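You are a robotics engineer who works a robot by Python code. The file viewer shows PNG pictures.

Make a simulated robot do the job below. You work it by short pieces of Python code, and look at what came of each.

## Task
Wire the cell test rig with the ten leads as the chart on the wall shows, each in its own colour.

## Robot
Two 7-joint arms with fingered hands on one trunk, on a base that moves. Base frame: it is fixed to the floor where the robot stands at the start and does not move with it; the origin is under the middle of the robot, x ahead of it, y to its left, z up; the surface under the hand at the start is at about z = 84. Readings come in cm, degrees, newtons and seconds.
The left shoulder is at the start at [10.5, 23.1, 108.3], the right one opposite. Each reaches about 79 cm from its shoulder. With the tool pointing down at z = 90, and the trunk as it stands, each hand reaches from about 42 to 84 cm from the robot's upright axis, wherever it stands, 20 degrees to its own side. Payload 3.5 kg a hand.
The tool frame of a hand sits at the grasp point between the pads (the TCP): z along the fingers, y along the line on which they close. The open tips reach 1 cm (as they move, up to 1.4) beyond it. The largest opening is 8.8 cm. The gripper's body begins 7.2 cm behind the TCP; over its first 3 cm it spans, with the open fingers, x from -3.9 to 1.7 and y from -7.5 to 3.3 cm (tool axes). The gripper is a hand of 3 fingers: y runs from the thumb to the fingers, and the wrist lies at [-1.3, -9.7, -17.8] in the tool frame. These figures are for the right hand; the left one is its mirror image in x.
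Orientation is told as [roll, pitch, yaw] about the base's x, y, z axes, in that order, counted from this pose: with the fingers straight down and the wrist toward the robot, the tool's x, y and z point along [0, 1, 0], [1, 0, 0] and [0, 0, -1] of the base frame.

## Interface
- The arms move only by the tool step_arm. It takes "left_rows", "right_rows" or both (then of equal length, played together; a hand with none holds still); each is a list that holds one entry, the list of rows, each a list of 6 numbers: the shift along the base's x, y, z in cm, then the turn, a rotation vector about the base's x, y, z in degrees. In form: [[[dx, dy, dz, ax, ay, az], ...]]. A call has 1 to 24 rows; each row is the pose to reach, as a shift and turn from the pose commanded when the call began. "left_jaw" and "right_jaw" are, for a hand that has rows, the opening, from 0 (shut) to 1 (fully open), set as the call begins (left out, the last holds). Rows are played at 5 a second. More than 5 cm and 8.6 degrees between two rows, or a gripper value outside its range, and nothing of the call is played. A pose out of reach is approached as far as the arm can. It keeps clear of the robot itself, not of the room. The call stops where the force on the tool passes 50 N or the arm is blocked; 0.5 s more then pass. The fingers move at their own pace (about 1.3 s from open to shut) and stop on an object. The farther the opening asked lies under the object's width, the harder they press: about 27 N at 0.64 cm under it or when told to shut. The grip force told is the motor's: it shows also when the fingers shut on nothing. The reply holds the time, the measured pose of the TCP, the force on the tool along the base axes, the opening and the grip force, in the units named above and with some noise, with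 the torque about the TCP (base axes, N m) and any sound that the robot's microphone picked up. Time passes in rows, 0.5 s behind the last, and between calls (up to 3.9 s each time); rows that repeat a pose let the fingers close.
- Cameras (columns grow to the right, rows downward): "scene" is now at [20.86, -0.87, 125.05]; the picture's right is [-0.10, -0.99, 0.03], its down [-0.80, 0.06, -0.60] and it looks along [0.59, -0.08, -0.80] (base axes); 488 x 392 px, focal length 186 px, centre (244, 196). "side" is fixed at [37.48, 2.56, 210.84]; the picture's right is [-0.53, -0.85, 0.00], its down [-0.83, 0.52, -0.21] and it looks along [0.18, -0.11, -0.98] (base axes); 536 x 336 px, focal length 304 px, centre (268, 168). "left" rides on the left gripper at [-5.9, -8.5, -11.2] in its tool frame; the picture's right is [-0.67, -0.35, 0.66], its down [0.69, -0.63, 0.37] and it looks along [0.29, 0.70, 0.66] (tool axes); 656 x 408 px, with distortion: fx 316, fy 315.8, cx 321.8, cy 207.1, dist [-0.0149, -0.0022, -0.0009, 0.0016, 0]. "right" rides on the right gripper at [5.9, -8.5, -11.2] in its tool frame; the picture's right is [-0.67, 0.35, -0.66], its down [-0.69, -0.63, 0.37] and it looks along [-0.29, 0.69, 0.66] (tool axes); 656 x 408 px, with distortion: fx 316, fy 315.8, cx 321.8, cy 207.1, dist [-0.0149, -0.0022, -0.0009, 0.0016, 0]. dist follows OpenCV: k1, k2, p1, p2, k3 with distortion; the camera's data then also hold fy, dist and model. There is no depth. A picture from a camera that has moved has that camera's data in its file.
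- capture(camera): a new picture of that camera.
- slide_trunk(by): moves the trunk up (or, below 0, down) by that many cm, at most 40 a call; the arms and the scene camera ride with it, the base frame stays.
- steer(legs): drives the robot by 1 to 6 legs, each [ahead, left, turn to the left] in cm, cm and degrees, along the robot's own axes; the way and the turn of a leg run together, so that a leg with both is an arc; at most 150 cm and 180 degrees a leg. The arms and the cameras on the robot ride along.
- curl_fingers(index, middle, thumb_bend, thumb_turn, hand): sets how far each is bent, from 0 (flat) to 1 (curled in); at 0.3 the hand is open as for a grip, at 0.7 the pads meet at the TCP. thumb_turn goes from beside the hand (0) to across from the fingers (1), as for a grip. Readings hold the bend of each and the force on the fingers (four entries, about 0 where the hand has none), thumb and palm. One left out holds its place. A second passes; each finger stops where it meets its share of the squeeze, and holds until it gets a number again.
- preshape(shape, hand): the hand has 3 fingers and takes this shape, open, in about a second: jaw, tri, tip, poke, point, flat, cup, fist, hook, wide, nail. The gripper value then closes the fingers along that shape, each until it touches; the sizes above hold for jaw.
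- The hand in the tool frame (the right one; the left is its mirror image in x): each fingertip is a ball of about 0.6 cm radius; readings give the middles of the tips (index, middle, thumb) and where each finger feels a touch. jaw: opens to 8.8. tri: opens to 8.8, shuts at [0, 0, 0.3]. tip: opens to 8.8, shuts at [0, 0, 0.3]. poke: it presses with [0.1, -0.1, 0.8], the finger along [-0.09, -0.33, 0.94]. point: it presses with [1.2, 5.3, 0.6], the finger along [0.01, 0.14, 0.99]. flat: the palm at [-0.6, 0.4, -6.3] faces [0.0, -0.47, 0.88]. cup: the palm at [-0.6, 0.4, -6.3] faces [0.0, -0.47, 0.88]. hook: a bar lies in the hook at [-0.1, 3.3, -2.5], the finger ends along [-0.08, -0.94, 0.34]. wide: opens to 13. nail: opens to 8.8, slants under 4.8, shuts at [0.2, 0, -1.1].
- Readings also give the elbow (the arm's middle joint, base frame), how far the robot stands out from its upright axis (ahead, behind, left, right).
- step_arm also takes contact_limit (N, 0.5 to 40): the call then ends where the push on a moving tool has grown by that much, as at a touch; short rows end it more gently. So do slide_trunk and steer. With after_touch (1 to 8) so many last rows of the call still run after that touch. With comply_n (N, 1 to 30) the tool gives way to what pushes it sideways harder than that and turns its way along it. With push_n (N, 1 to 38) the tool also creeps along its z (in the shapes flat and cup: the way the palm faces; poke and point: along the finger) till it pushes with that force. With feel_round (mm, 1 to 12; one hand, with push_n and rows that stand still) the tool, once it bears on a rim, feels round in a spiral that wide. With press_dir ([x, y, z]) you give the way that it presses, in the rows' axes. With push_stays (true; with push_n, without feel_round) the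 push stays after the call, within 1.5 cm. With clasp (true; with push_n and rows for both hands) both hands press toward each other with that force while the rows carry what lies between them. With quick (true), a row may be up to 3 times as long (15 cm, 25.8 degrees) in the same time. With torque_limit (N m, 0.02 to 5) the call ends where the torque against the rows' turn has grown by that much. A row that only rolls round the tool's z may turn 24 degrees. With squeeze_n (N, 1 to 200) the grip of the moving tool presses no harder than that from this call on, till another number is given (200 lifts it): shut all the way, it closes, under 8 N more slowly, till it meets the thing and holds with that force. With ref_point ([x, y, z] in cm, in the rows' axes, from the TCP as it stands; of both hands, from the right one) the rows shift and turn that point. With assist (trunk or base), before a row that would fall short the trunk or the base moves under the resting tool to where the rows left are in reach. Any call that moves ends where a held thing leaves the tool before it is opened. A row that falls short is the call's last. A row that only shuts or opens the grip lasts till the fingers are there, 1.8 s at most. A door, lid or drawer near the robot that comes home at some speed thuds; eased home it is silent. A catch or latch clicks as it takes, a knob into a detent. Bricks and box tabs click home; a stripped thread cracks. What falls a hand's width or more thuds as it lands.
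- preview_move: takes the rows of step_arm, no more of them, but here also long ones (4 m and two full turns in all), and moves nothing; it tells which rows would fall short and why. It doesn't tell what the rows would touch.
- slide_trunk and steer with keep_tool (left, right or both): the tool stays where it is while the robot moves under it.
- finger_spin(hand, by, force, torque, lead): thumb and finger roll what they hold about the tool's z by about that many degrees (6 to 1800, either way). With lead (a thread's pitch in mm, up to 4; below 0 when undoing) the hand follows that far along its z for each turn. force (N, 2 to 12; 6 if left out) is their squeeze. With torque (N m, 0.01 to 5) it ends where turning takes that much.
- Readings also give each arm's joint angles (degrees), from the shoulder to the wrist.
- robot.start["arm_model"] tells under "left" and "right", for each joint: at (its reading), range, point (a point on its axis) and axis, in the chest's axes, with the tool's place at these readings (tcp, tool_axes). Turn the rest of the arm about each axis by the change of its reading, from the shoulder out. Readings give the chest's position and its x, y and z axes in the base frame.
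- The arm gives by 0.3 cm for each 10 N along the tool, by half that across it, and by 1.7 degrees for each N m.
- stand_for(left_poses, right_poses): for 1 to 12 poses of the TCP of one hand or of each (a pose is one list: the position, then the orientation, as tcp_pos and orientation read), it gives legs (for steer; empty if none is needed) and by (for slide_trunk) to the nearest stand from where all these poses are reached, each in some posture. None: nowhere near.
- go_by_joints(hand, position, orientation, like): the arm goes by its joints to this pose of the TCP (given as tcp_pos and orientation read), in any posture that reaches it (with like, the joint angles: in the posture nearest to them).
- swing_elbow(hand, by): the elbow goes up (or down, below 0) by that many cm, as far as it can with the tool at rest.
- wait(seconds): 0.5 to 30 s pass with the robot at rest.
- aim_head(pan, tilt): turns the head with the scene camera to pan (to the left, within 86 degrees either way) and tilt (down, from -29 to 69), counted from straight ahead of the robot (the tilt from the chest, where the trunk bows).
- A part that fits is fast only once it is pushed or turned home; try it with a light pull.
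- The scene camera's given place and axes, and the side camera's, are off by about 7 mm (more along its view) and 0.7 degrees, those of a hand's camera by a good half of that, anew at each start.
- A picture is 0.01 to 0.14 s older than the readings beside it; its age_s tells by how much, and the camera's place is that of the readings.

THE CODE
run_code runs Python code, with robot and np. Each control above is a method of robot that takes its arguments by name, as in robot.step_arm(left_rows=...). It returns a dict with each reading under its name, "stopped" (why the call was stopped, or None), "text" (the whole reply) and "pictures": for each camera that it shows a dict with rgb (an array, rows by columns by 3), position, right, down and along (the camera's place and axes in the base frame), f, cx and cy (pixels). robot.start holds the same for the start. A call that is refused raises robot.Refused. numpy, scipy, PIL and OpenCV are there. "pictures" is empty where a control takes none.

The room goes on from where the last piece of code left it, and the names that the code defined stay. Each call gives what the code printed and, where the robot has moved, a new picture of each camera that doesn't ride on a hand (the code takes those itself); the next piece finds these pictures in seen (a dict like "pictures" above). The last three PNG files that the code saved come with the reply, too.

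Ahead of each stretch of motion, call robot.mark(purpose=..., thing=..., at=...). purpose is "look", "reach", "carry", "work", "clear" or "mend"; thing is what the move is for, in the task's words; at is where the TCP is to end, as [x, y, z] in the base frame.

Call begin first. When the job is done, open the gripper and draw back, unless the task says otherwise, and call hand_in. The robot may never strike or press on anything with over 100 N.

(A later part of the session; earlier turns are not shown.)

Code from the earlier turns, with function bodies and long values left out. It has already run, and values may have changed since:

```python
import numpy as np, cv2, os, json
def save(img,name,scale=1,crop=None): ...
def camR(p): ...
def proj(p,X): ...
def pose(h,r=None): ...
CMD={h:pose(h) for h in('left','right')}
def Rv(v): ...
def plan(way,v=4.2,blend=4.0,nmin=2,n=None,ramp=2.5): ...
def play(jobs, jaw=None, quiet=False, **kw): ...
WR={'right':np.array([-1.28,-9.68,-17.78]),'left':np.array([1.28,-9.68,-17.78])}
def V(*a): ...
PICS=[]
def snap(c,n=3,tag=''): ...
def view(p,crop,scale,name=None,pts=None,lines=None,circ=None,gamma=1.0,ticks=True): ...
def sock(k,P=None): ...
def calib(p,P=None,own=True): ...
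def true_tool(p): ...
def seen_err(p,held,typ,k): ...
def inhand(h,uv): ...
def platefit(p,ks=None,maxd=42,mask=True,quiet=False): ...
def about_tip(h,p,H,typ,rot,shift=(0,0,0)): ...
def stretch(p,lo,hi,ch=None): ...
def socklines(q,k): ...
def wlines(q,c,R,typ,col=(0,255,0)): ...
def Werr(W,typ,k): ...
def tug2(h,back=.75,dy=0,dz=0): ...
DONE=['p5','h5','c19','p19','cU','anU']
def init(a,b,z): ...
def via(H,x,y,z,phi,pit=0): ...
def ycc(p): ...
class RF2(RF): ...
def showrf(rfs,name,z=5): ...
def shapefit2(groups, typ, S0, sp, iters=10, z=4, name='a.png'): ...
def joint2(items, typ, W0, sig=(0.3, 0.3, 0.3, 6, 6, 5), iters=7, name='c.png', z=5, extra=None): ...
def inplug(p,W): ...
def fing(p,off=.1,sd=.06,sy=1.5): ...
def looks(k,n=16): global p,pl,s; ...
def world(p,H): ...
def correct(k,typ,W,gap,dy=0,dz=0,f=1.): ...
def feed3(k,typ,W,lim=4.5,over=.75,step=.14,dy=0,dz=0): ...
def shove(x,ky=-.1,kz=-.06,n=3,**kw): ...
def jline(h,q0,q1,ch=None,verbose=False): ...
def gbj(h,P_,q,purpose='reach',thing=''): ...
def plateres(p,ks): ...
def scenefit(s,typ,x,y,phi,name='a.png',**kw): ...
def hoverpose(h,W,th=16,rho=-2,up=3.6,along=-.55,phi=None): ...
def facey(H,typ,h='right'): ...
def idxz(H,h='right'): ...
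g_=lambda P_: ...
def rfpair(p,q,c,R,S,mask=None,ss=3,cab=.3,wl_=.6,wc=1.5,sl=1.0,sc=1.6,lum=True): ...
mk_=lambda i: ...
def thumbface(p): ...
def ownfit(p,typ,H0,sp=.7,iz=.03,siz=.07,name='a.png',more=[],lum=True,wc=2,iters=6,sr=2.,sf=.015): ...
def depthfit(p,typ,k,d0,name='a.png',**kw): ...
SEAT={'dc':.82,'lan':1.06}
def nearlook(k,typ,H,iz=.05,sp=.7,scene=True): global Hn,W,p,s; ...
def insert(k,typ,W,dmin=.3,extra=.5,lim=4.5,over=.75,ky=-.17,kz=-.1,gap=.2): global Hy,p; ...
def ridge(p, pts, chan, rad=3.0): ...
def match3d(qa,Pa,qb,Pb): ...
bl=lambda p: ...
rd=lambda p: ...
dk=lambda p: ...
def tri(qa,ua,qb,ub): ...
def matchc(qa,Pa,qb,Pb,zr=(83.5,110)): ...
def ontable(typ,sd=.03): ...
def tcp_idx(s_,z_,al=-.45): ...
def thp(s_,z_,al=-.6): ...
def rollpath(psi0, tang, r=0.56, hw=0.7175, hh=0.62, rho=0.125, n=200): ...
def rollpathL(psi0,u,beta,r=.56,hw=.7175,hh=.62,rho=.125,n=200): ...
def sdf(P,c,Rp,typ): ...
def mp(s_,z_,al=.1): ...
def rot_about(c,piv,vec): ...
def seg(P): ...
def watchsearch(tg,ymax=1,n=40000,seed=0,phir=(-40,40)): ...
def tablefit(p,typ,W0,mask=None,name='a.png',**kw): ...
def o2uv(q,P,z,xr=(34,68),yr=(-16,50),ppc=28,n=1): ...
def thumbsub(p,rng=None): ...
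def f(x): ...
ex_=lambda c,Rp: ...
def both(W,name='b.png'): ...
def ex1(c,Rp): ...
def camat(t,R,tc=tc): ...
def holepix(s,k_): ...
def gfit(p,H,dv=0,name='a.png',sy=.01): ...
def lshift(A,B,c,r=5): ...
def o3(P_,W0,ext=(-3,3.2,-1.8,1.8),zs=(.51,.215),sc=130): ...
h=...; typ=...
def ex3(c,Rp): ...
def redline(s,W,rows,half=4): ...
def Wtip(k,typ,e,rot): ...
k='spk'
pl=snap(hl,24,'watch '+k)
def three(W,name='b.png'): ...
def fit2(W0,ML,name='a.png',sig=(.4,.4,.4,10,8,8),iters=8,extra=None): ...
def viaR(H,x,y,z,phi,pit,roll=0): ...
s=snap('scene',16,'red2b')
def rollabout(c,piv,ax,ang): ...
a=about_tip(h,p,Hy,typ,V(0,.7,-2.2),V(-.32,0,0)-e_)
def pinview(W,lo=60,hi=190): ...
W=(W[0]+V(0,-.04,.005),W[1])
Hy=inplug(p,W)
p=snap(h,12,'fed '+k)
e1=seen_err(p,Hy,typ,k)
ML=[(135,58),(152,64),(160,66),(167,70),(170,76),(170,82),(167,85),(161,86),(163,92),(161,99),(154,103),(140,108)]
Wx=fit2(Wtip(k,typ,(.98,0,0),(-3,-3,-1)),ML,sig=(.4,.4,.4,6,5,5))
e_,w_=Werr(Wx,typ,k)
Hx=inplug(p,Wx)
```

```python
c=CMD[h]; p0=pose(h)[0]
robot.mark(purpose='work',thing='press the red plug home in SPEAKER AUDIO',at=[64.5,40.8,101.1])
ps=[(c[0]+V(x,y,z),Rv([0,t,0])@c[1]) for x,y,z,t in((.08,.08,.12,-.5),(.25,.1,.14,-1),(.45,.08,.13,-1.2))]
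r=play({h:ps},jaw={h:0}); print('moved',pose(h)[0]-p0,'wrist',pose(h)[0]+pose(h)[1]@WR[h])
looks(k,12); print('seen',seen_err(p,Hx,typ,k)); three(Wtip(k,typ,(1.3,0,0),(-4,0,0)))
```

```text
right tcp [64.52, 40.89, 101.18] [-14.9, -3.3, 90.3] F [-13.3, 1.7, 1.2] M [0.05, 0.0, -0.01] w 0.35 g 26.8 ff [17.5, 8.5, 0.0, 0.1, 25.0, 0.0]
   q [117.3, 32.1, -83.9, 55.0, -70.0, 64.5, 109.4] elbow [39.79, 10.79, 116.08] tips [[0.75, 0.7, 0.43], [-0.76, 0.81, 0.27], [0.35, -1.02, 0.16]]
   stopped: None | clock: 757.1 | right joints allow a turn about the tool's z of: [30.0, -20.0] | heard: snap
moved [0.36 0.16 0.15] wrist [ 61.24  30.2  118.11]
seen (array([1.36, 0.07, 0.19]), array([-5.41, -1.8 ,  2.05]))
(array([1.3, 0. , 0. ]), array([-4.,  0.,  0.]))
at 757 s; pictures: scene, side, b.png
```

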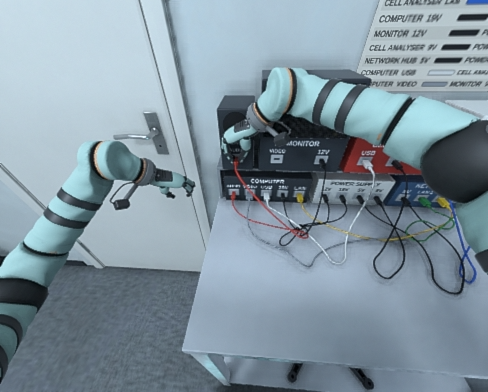

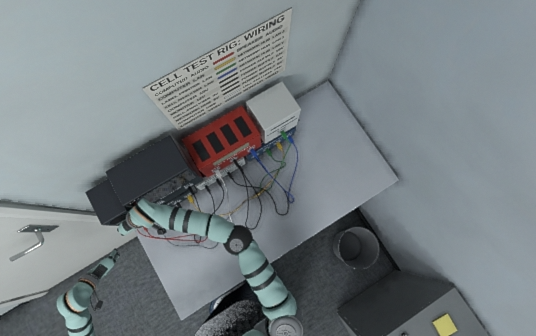

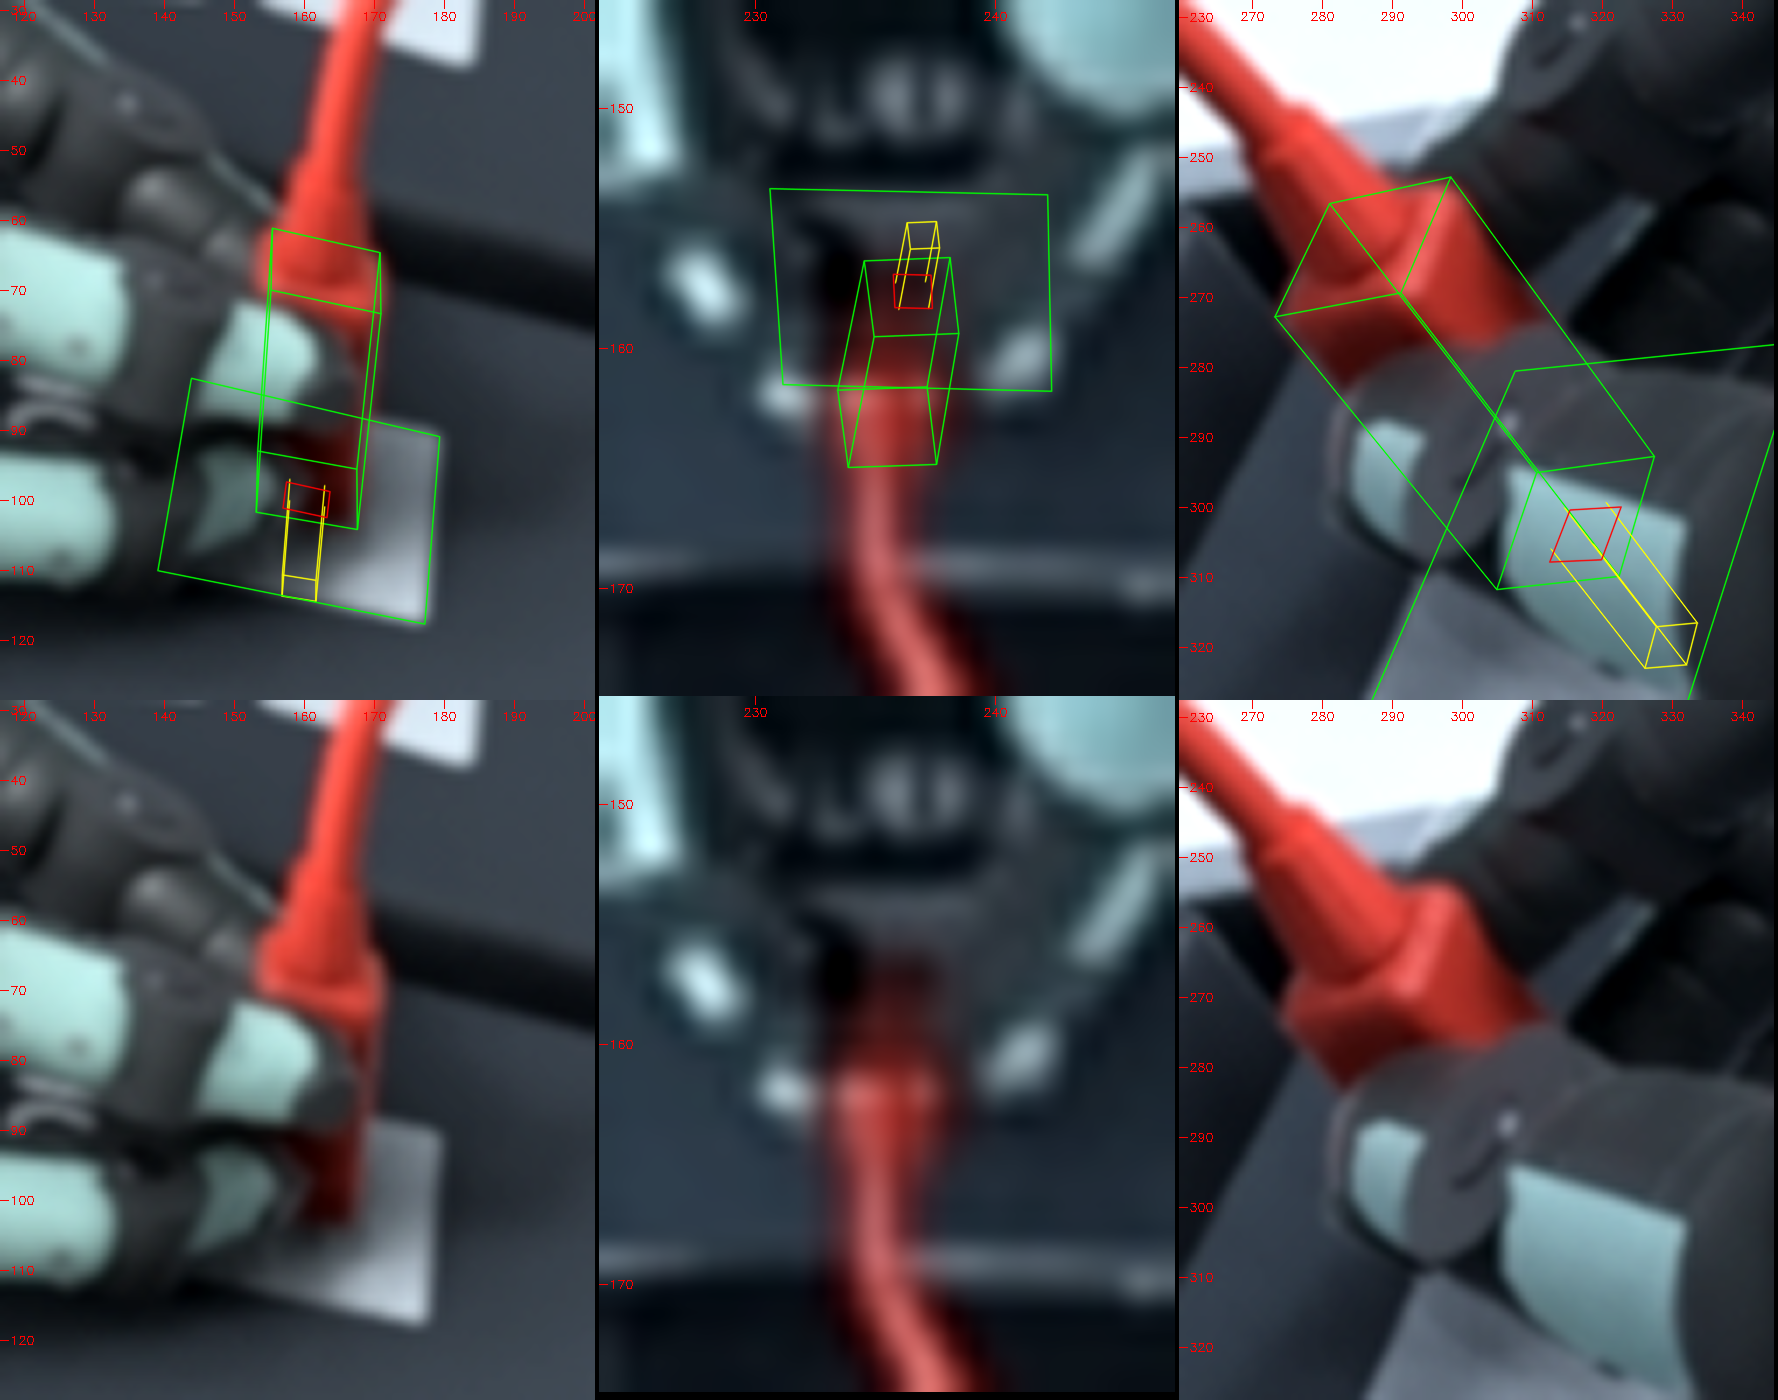

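```python
robot.mark(purpose='work',thing='light pull on the red plug in spk',at=[63.9,40.9,101.1])
r=tug2(h,1.15,.12,.03)
s=snap('scene',30,'layout'); platefit(s,maxd=90,mask=False,quiet=True); sd=snap('side',20,'layout')
save(view(stretch(s,5,230),(215,150,488,310),7),'a.png'); save(view(stretch(sd,5,200),(150,140,310,280),11),'b.png')
```

```text
pull [7.3, 1.0, 3.5] moved -0.27 []
at 758 s; pictures: scene, side, a.png, b.png
```

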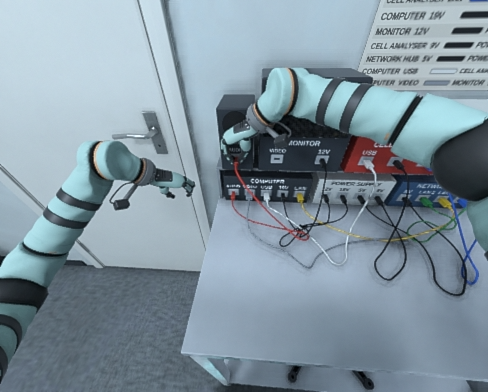

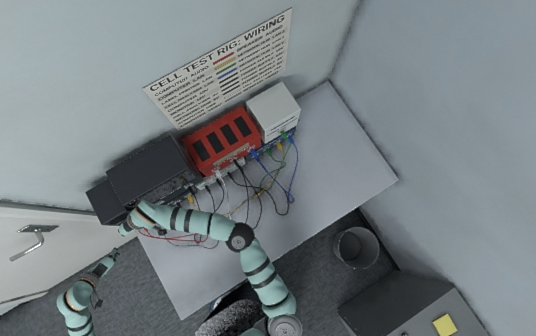

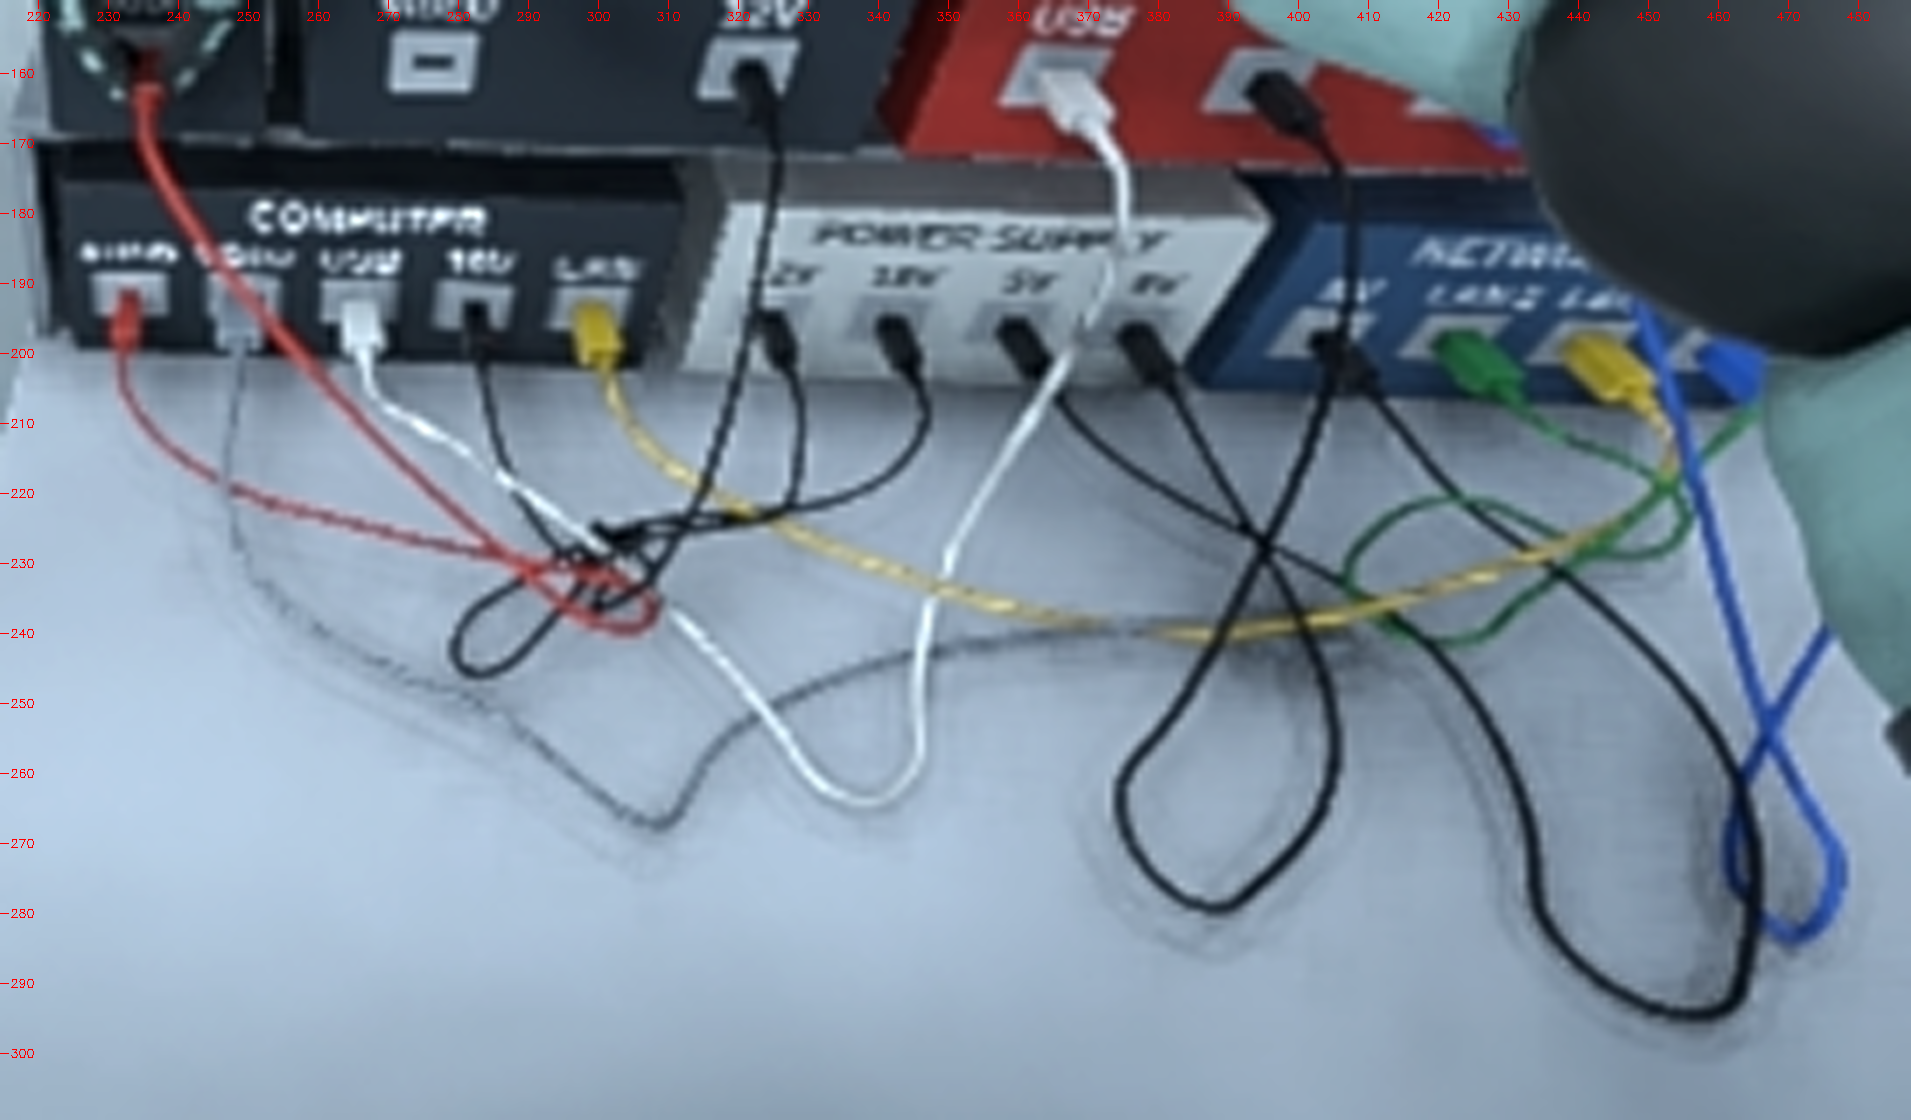

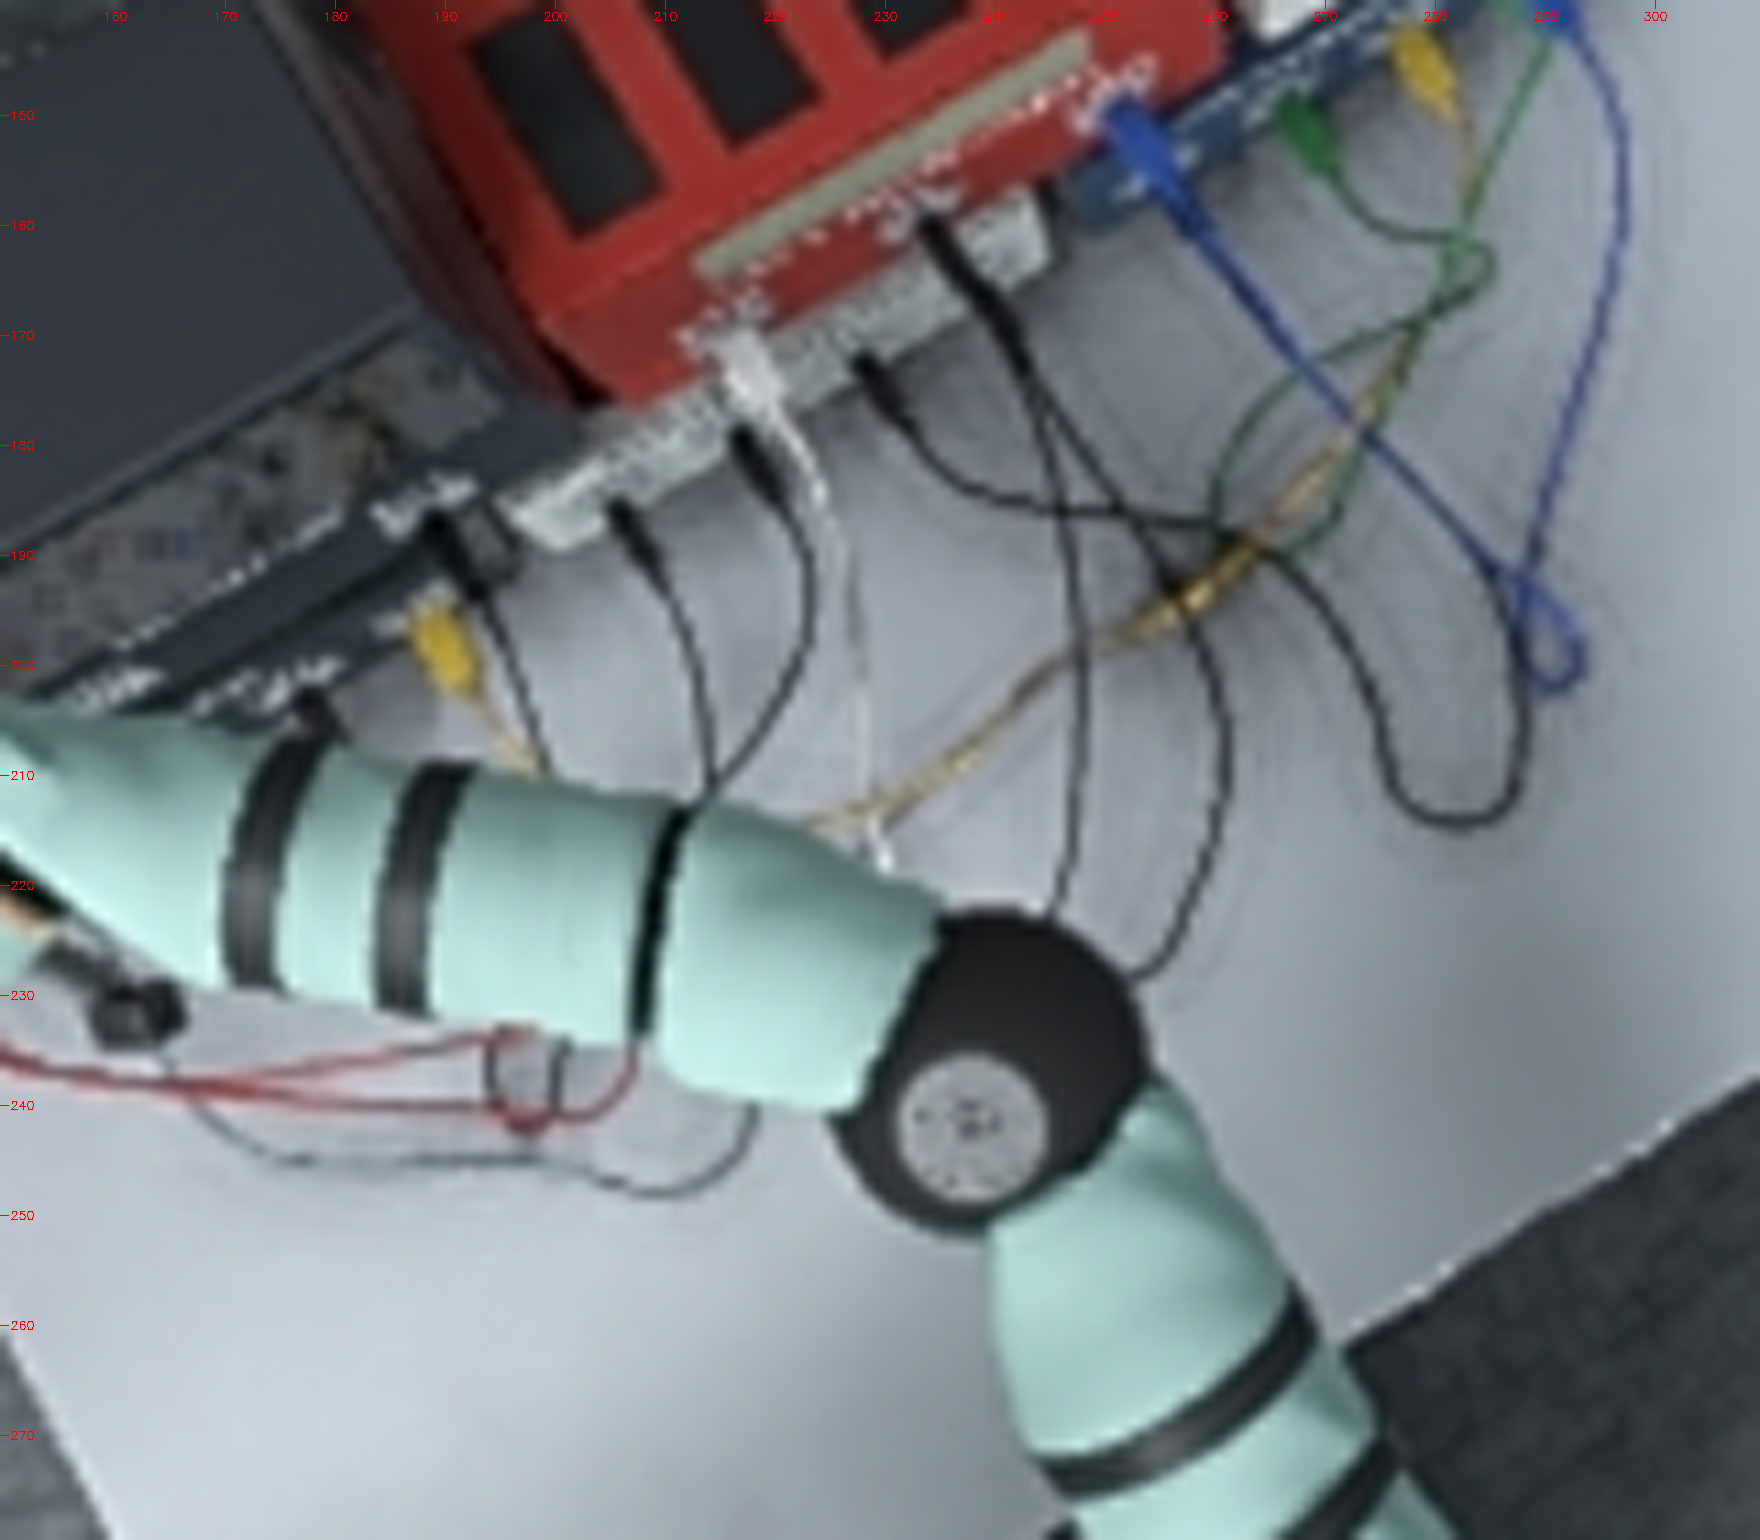

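```python
DONE.append('spk')
Xf=V(52,-2.5,84.7); ims=[]
for P_ in PICS[395:425]+[s]:
    q=calib(P_); d=np.linalg.norm(Xf-q['position'])
    if P_['cam']!='side' and (Xf-q['position'])@camR(q)[:,2]>5:
        u=proj(q,Xf)[0]; H_,W_=P_['rgb'].shape[:2]
        if 10<u[0]<W_-10 and 10<u[1]<H_+10 and not(P_['cam'] in('left','right') and inhand(P_['cam'],[u])[0]): print(P_['id'],P_['cam'],P_['tag'],round(d),u.round(),q['position'].round())
save(view(stretch(s,20,190),(345,215,435,265),20),'a.png')
```

```text
395 left fed p12 29 [369.  25.] [56. 23. 98.]
396 left home p12 30 [376.  12.] [57. 24. 98.]
397 scene layout 56 [319. 240.] [ 21.  15. 128.]
400 left near mon12 39 [434.  72.] [ 54.  27. 111.]
401 scene near mon12 56 [319. 240.] [ 21.  15. 128.]
403 left near mon12 39 [441.  68.] [ 55.  27. 111.]
404 left fed mon12 39 [443.  65.] [ 55.  27. 111.]
405 left home mon12 40 [448.  58.] [ 56.  27. 111.]
406 scene layout 56 [319. 240.] [ 21.  15. 128.]
407 left layout 39 [448.  56.] [ 56.  27. 111.]
411 right grey1 39 [277. 220.] [ 35. -26. 111.]
413 right grey1 held 39 [277. 221.] [ 35. -26. 111.]
415 right grey1 lifted 39 [277. 220.] [ 35. -26. 111.]
416 scene  56 [319. 239.] [ 21.  15. 127.]
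418 scene near cV 65 [394. 243.] [ 21.  35. 127.]
419 right watch cV 32 [190. 388.] [ 35.  -7. 111.]
422 scene near cV 65 [394. 243.] [ 21.  35. 127.]
424 scene near cV 65 [394. 243.] [ 21.  35. 127.]
482 scene layout 65 [396. 242.] [ 21.  35. 127.]
at 758 s; pictures: a.png
```

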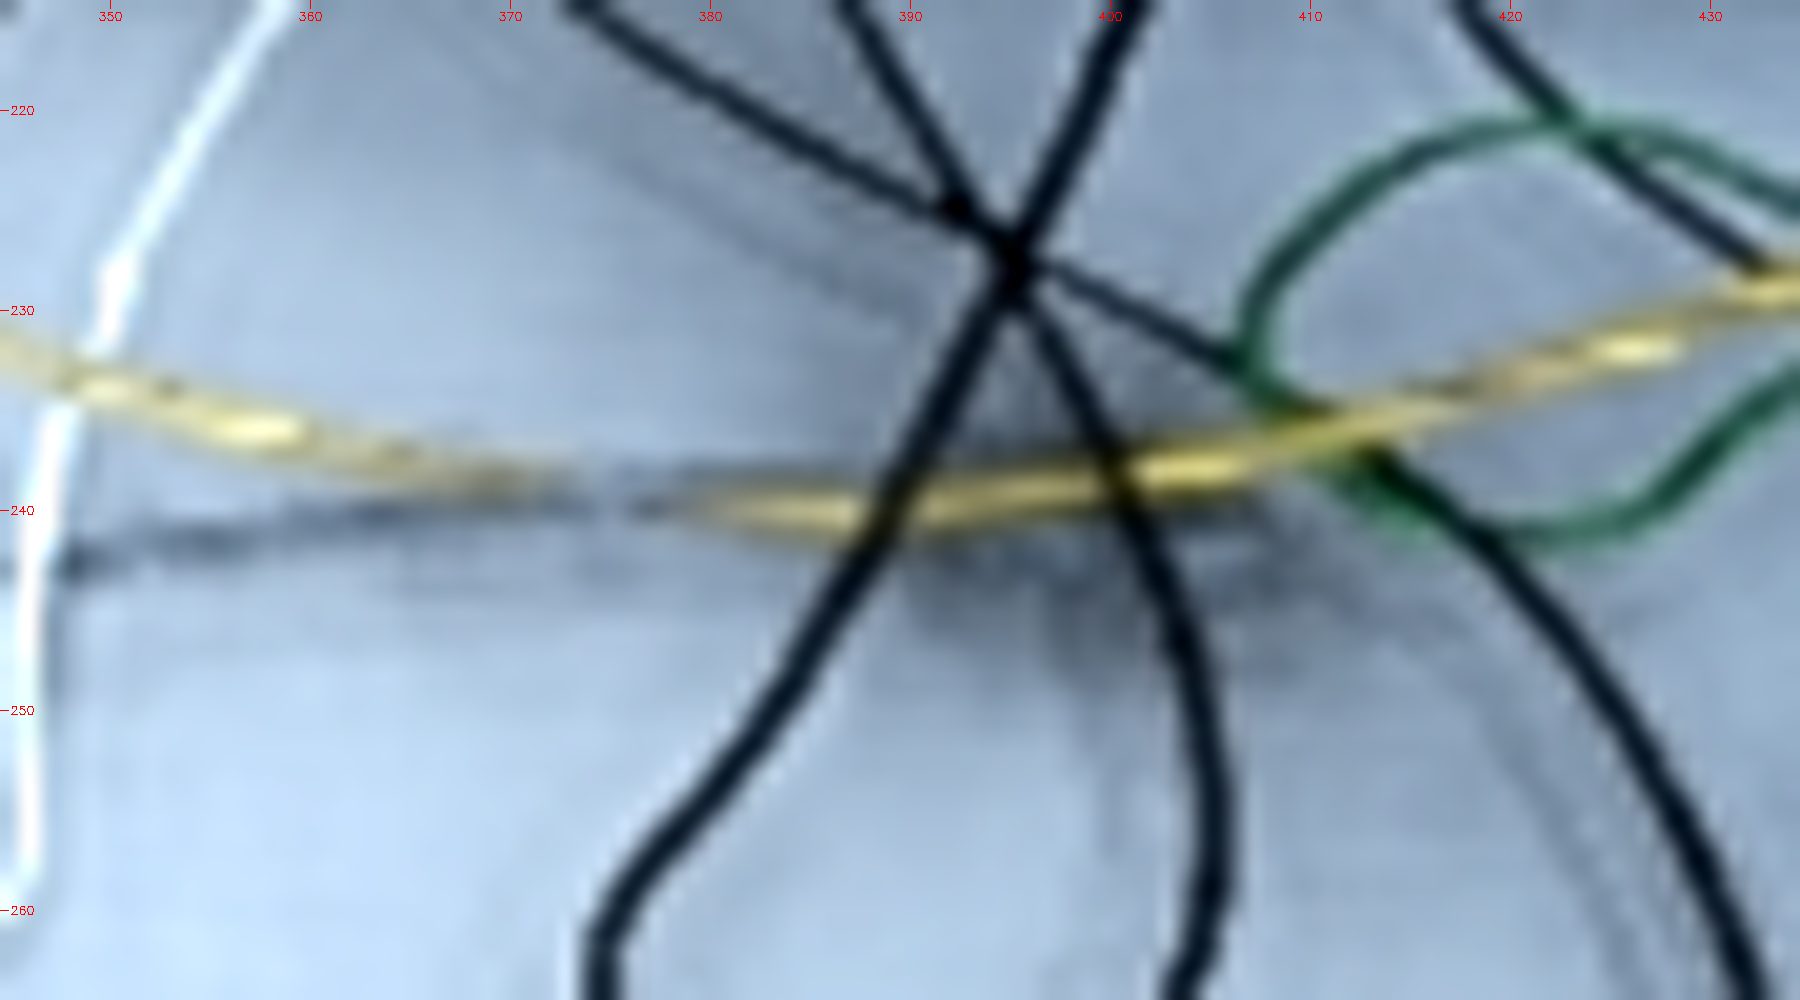

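```python
save(np.hstack([view(stretch(PICS[415],20,210),(215,130,325,260),8),view(stretch(PICS[419],20,210),(160,278,280,408),8)]),'a.png')
save(np.hstack([view(stretch(PICS[395],20,220),(320,0,430,120),8),view(stretch(PICS[407],20,220),(390,20,500,140),8)]),'b.png')
save(view(stretch(PICS[410],10,220),(0,0,656,408),2.8),'c.png')
```

```text
at 758 s; pictures: a.png, b.png, c.png
```

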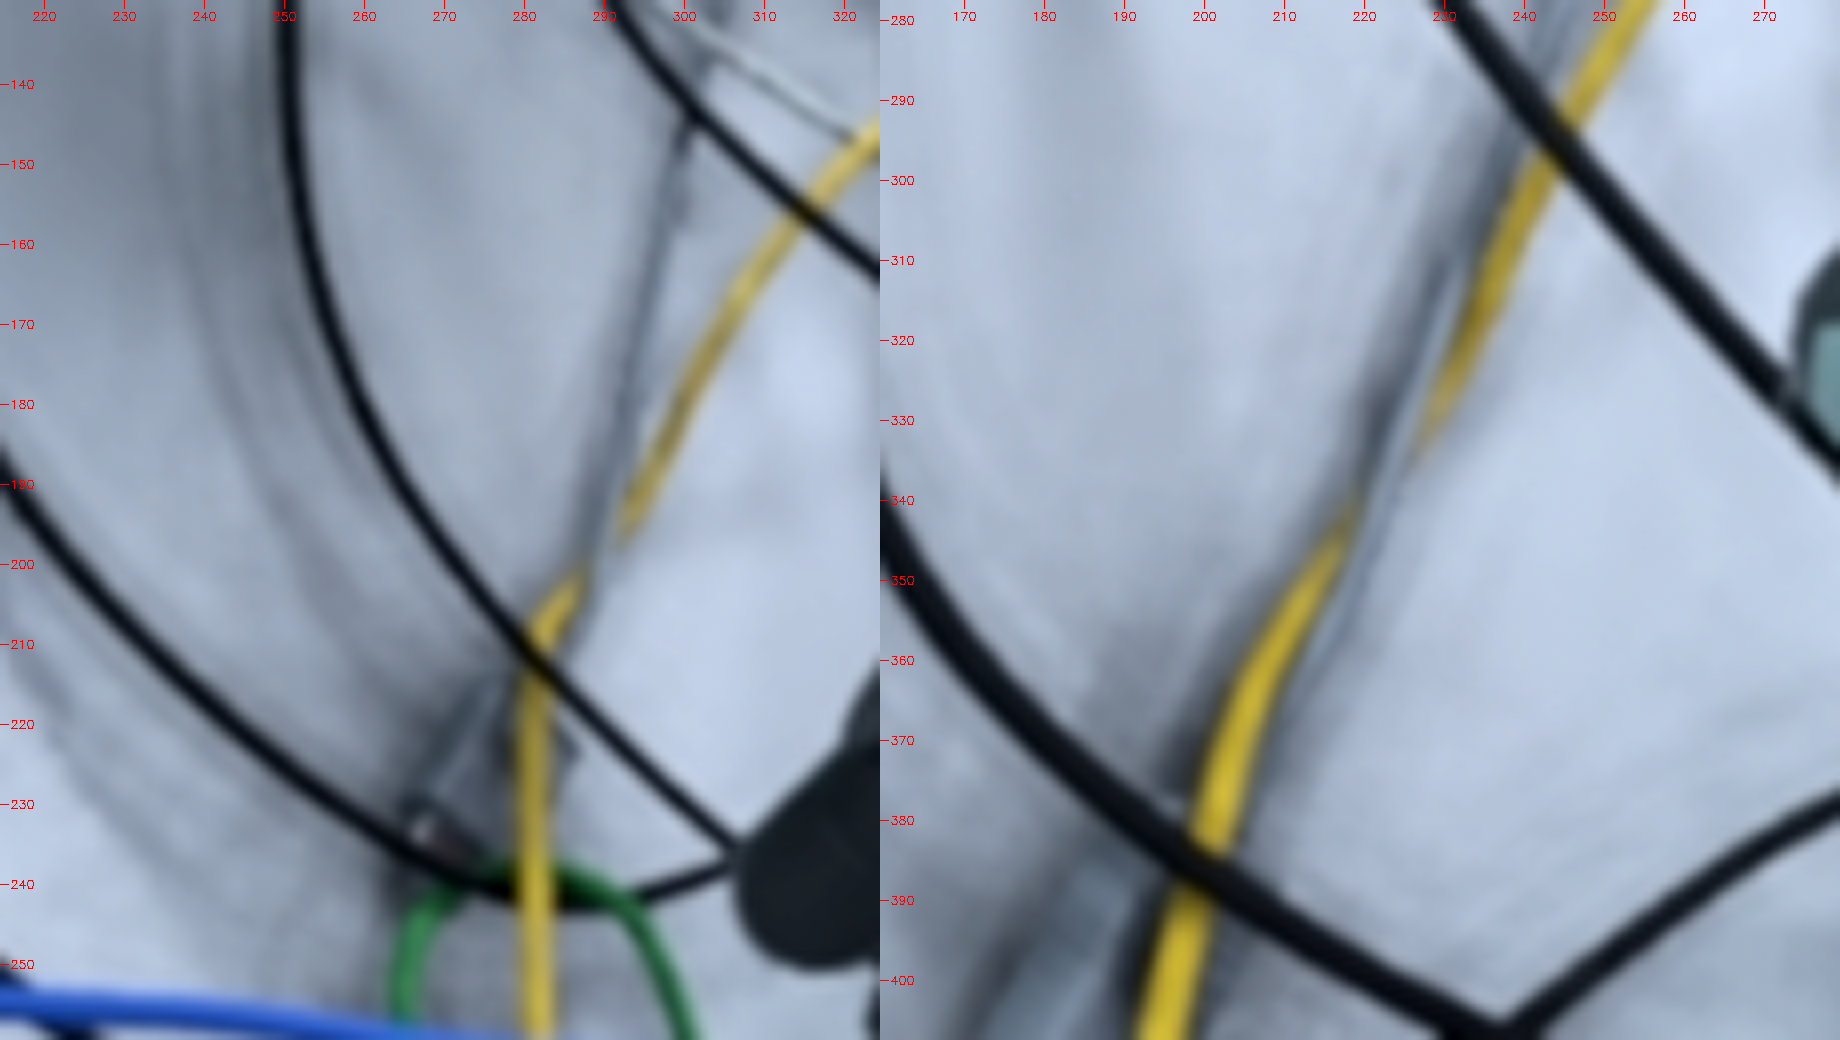

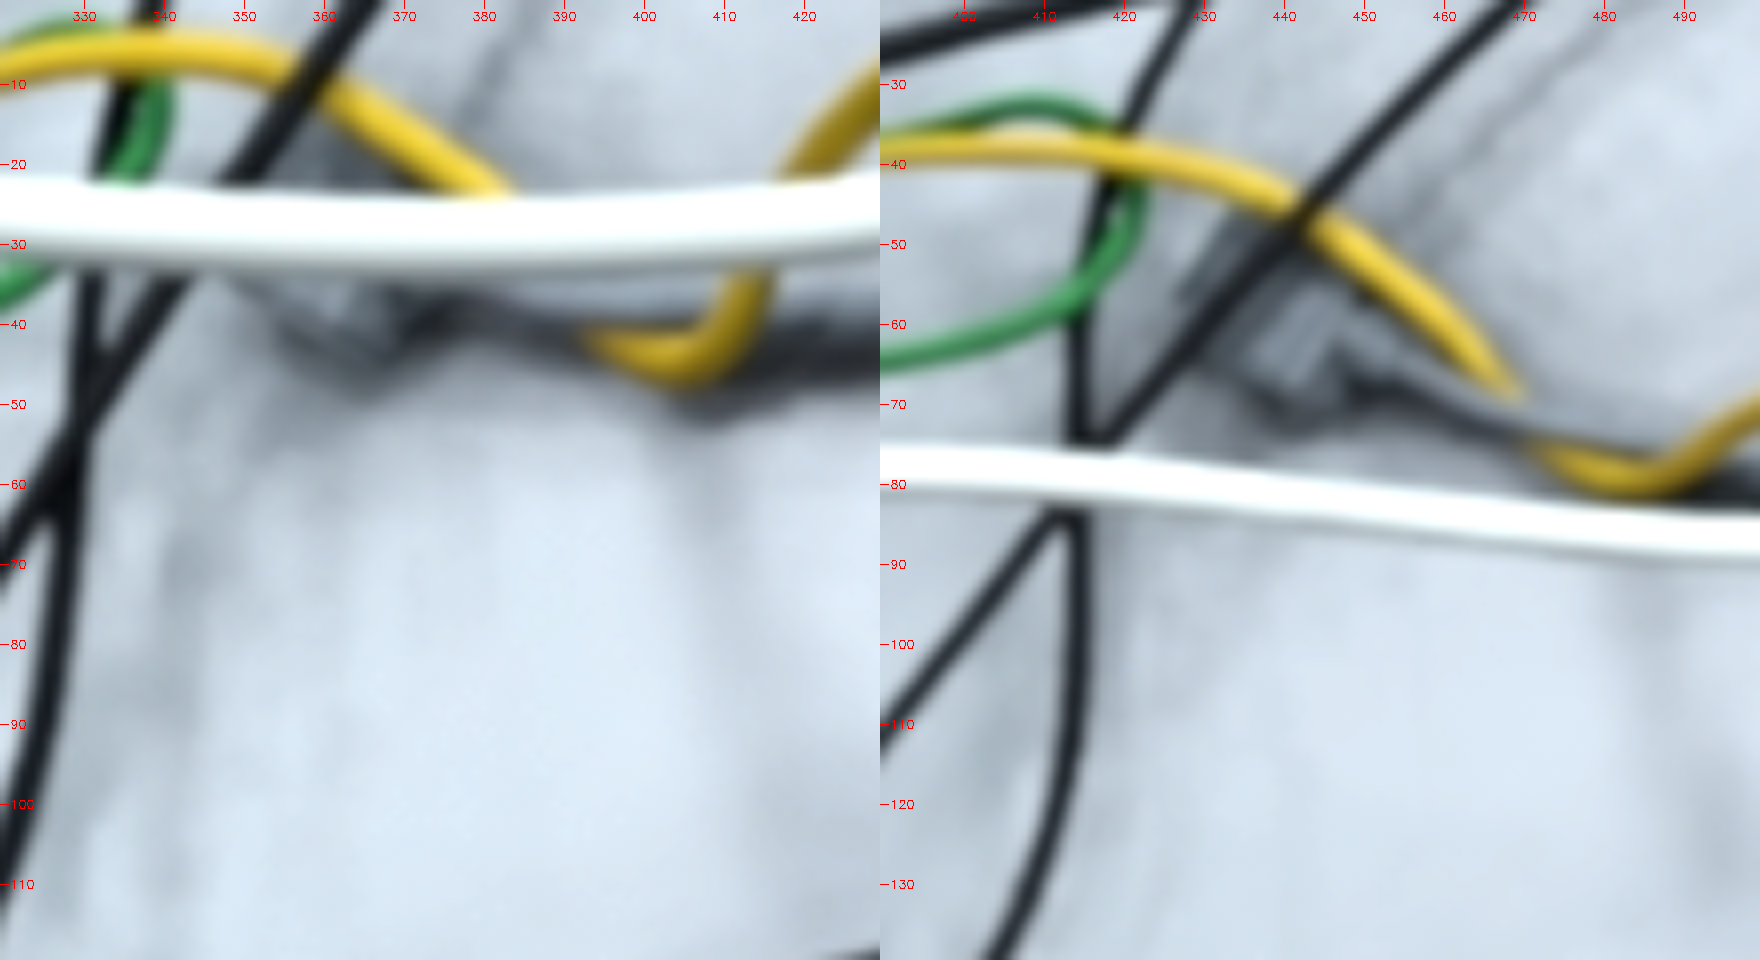

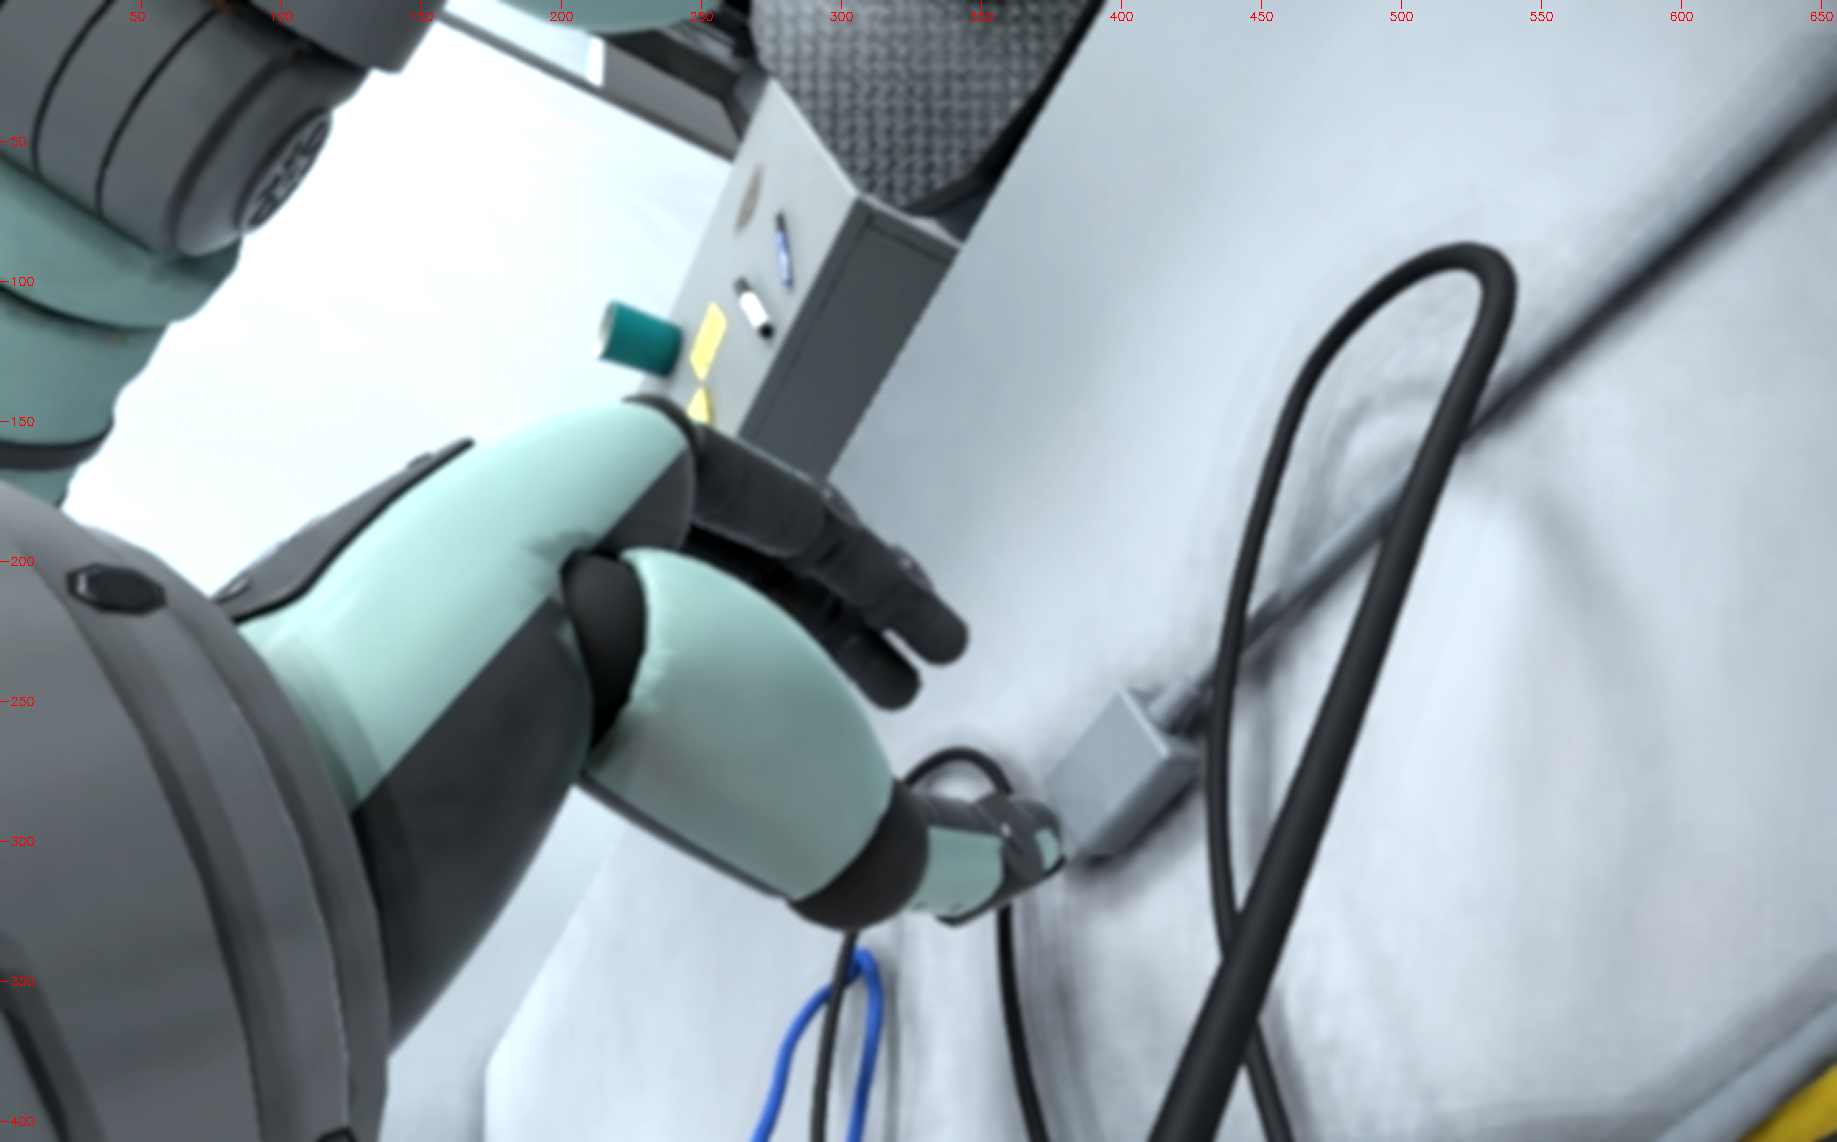

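```python
s1=PICS[418]; d1=PICS[420]; r1=PICS[419]
save(view(stretch(d1,30,180),(160,195,260,260),18),'a.png'); save(view(stretch(r1,20,220),(200,110,370,350),6),'b.png'); save(view(stretch(s,20,220),(240,205,365,280),14),'c.png')
```

```text
at 758 s; pictures: a.png, b.png, c.png
```

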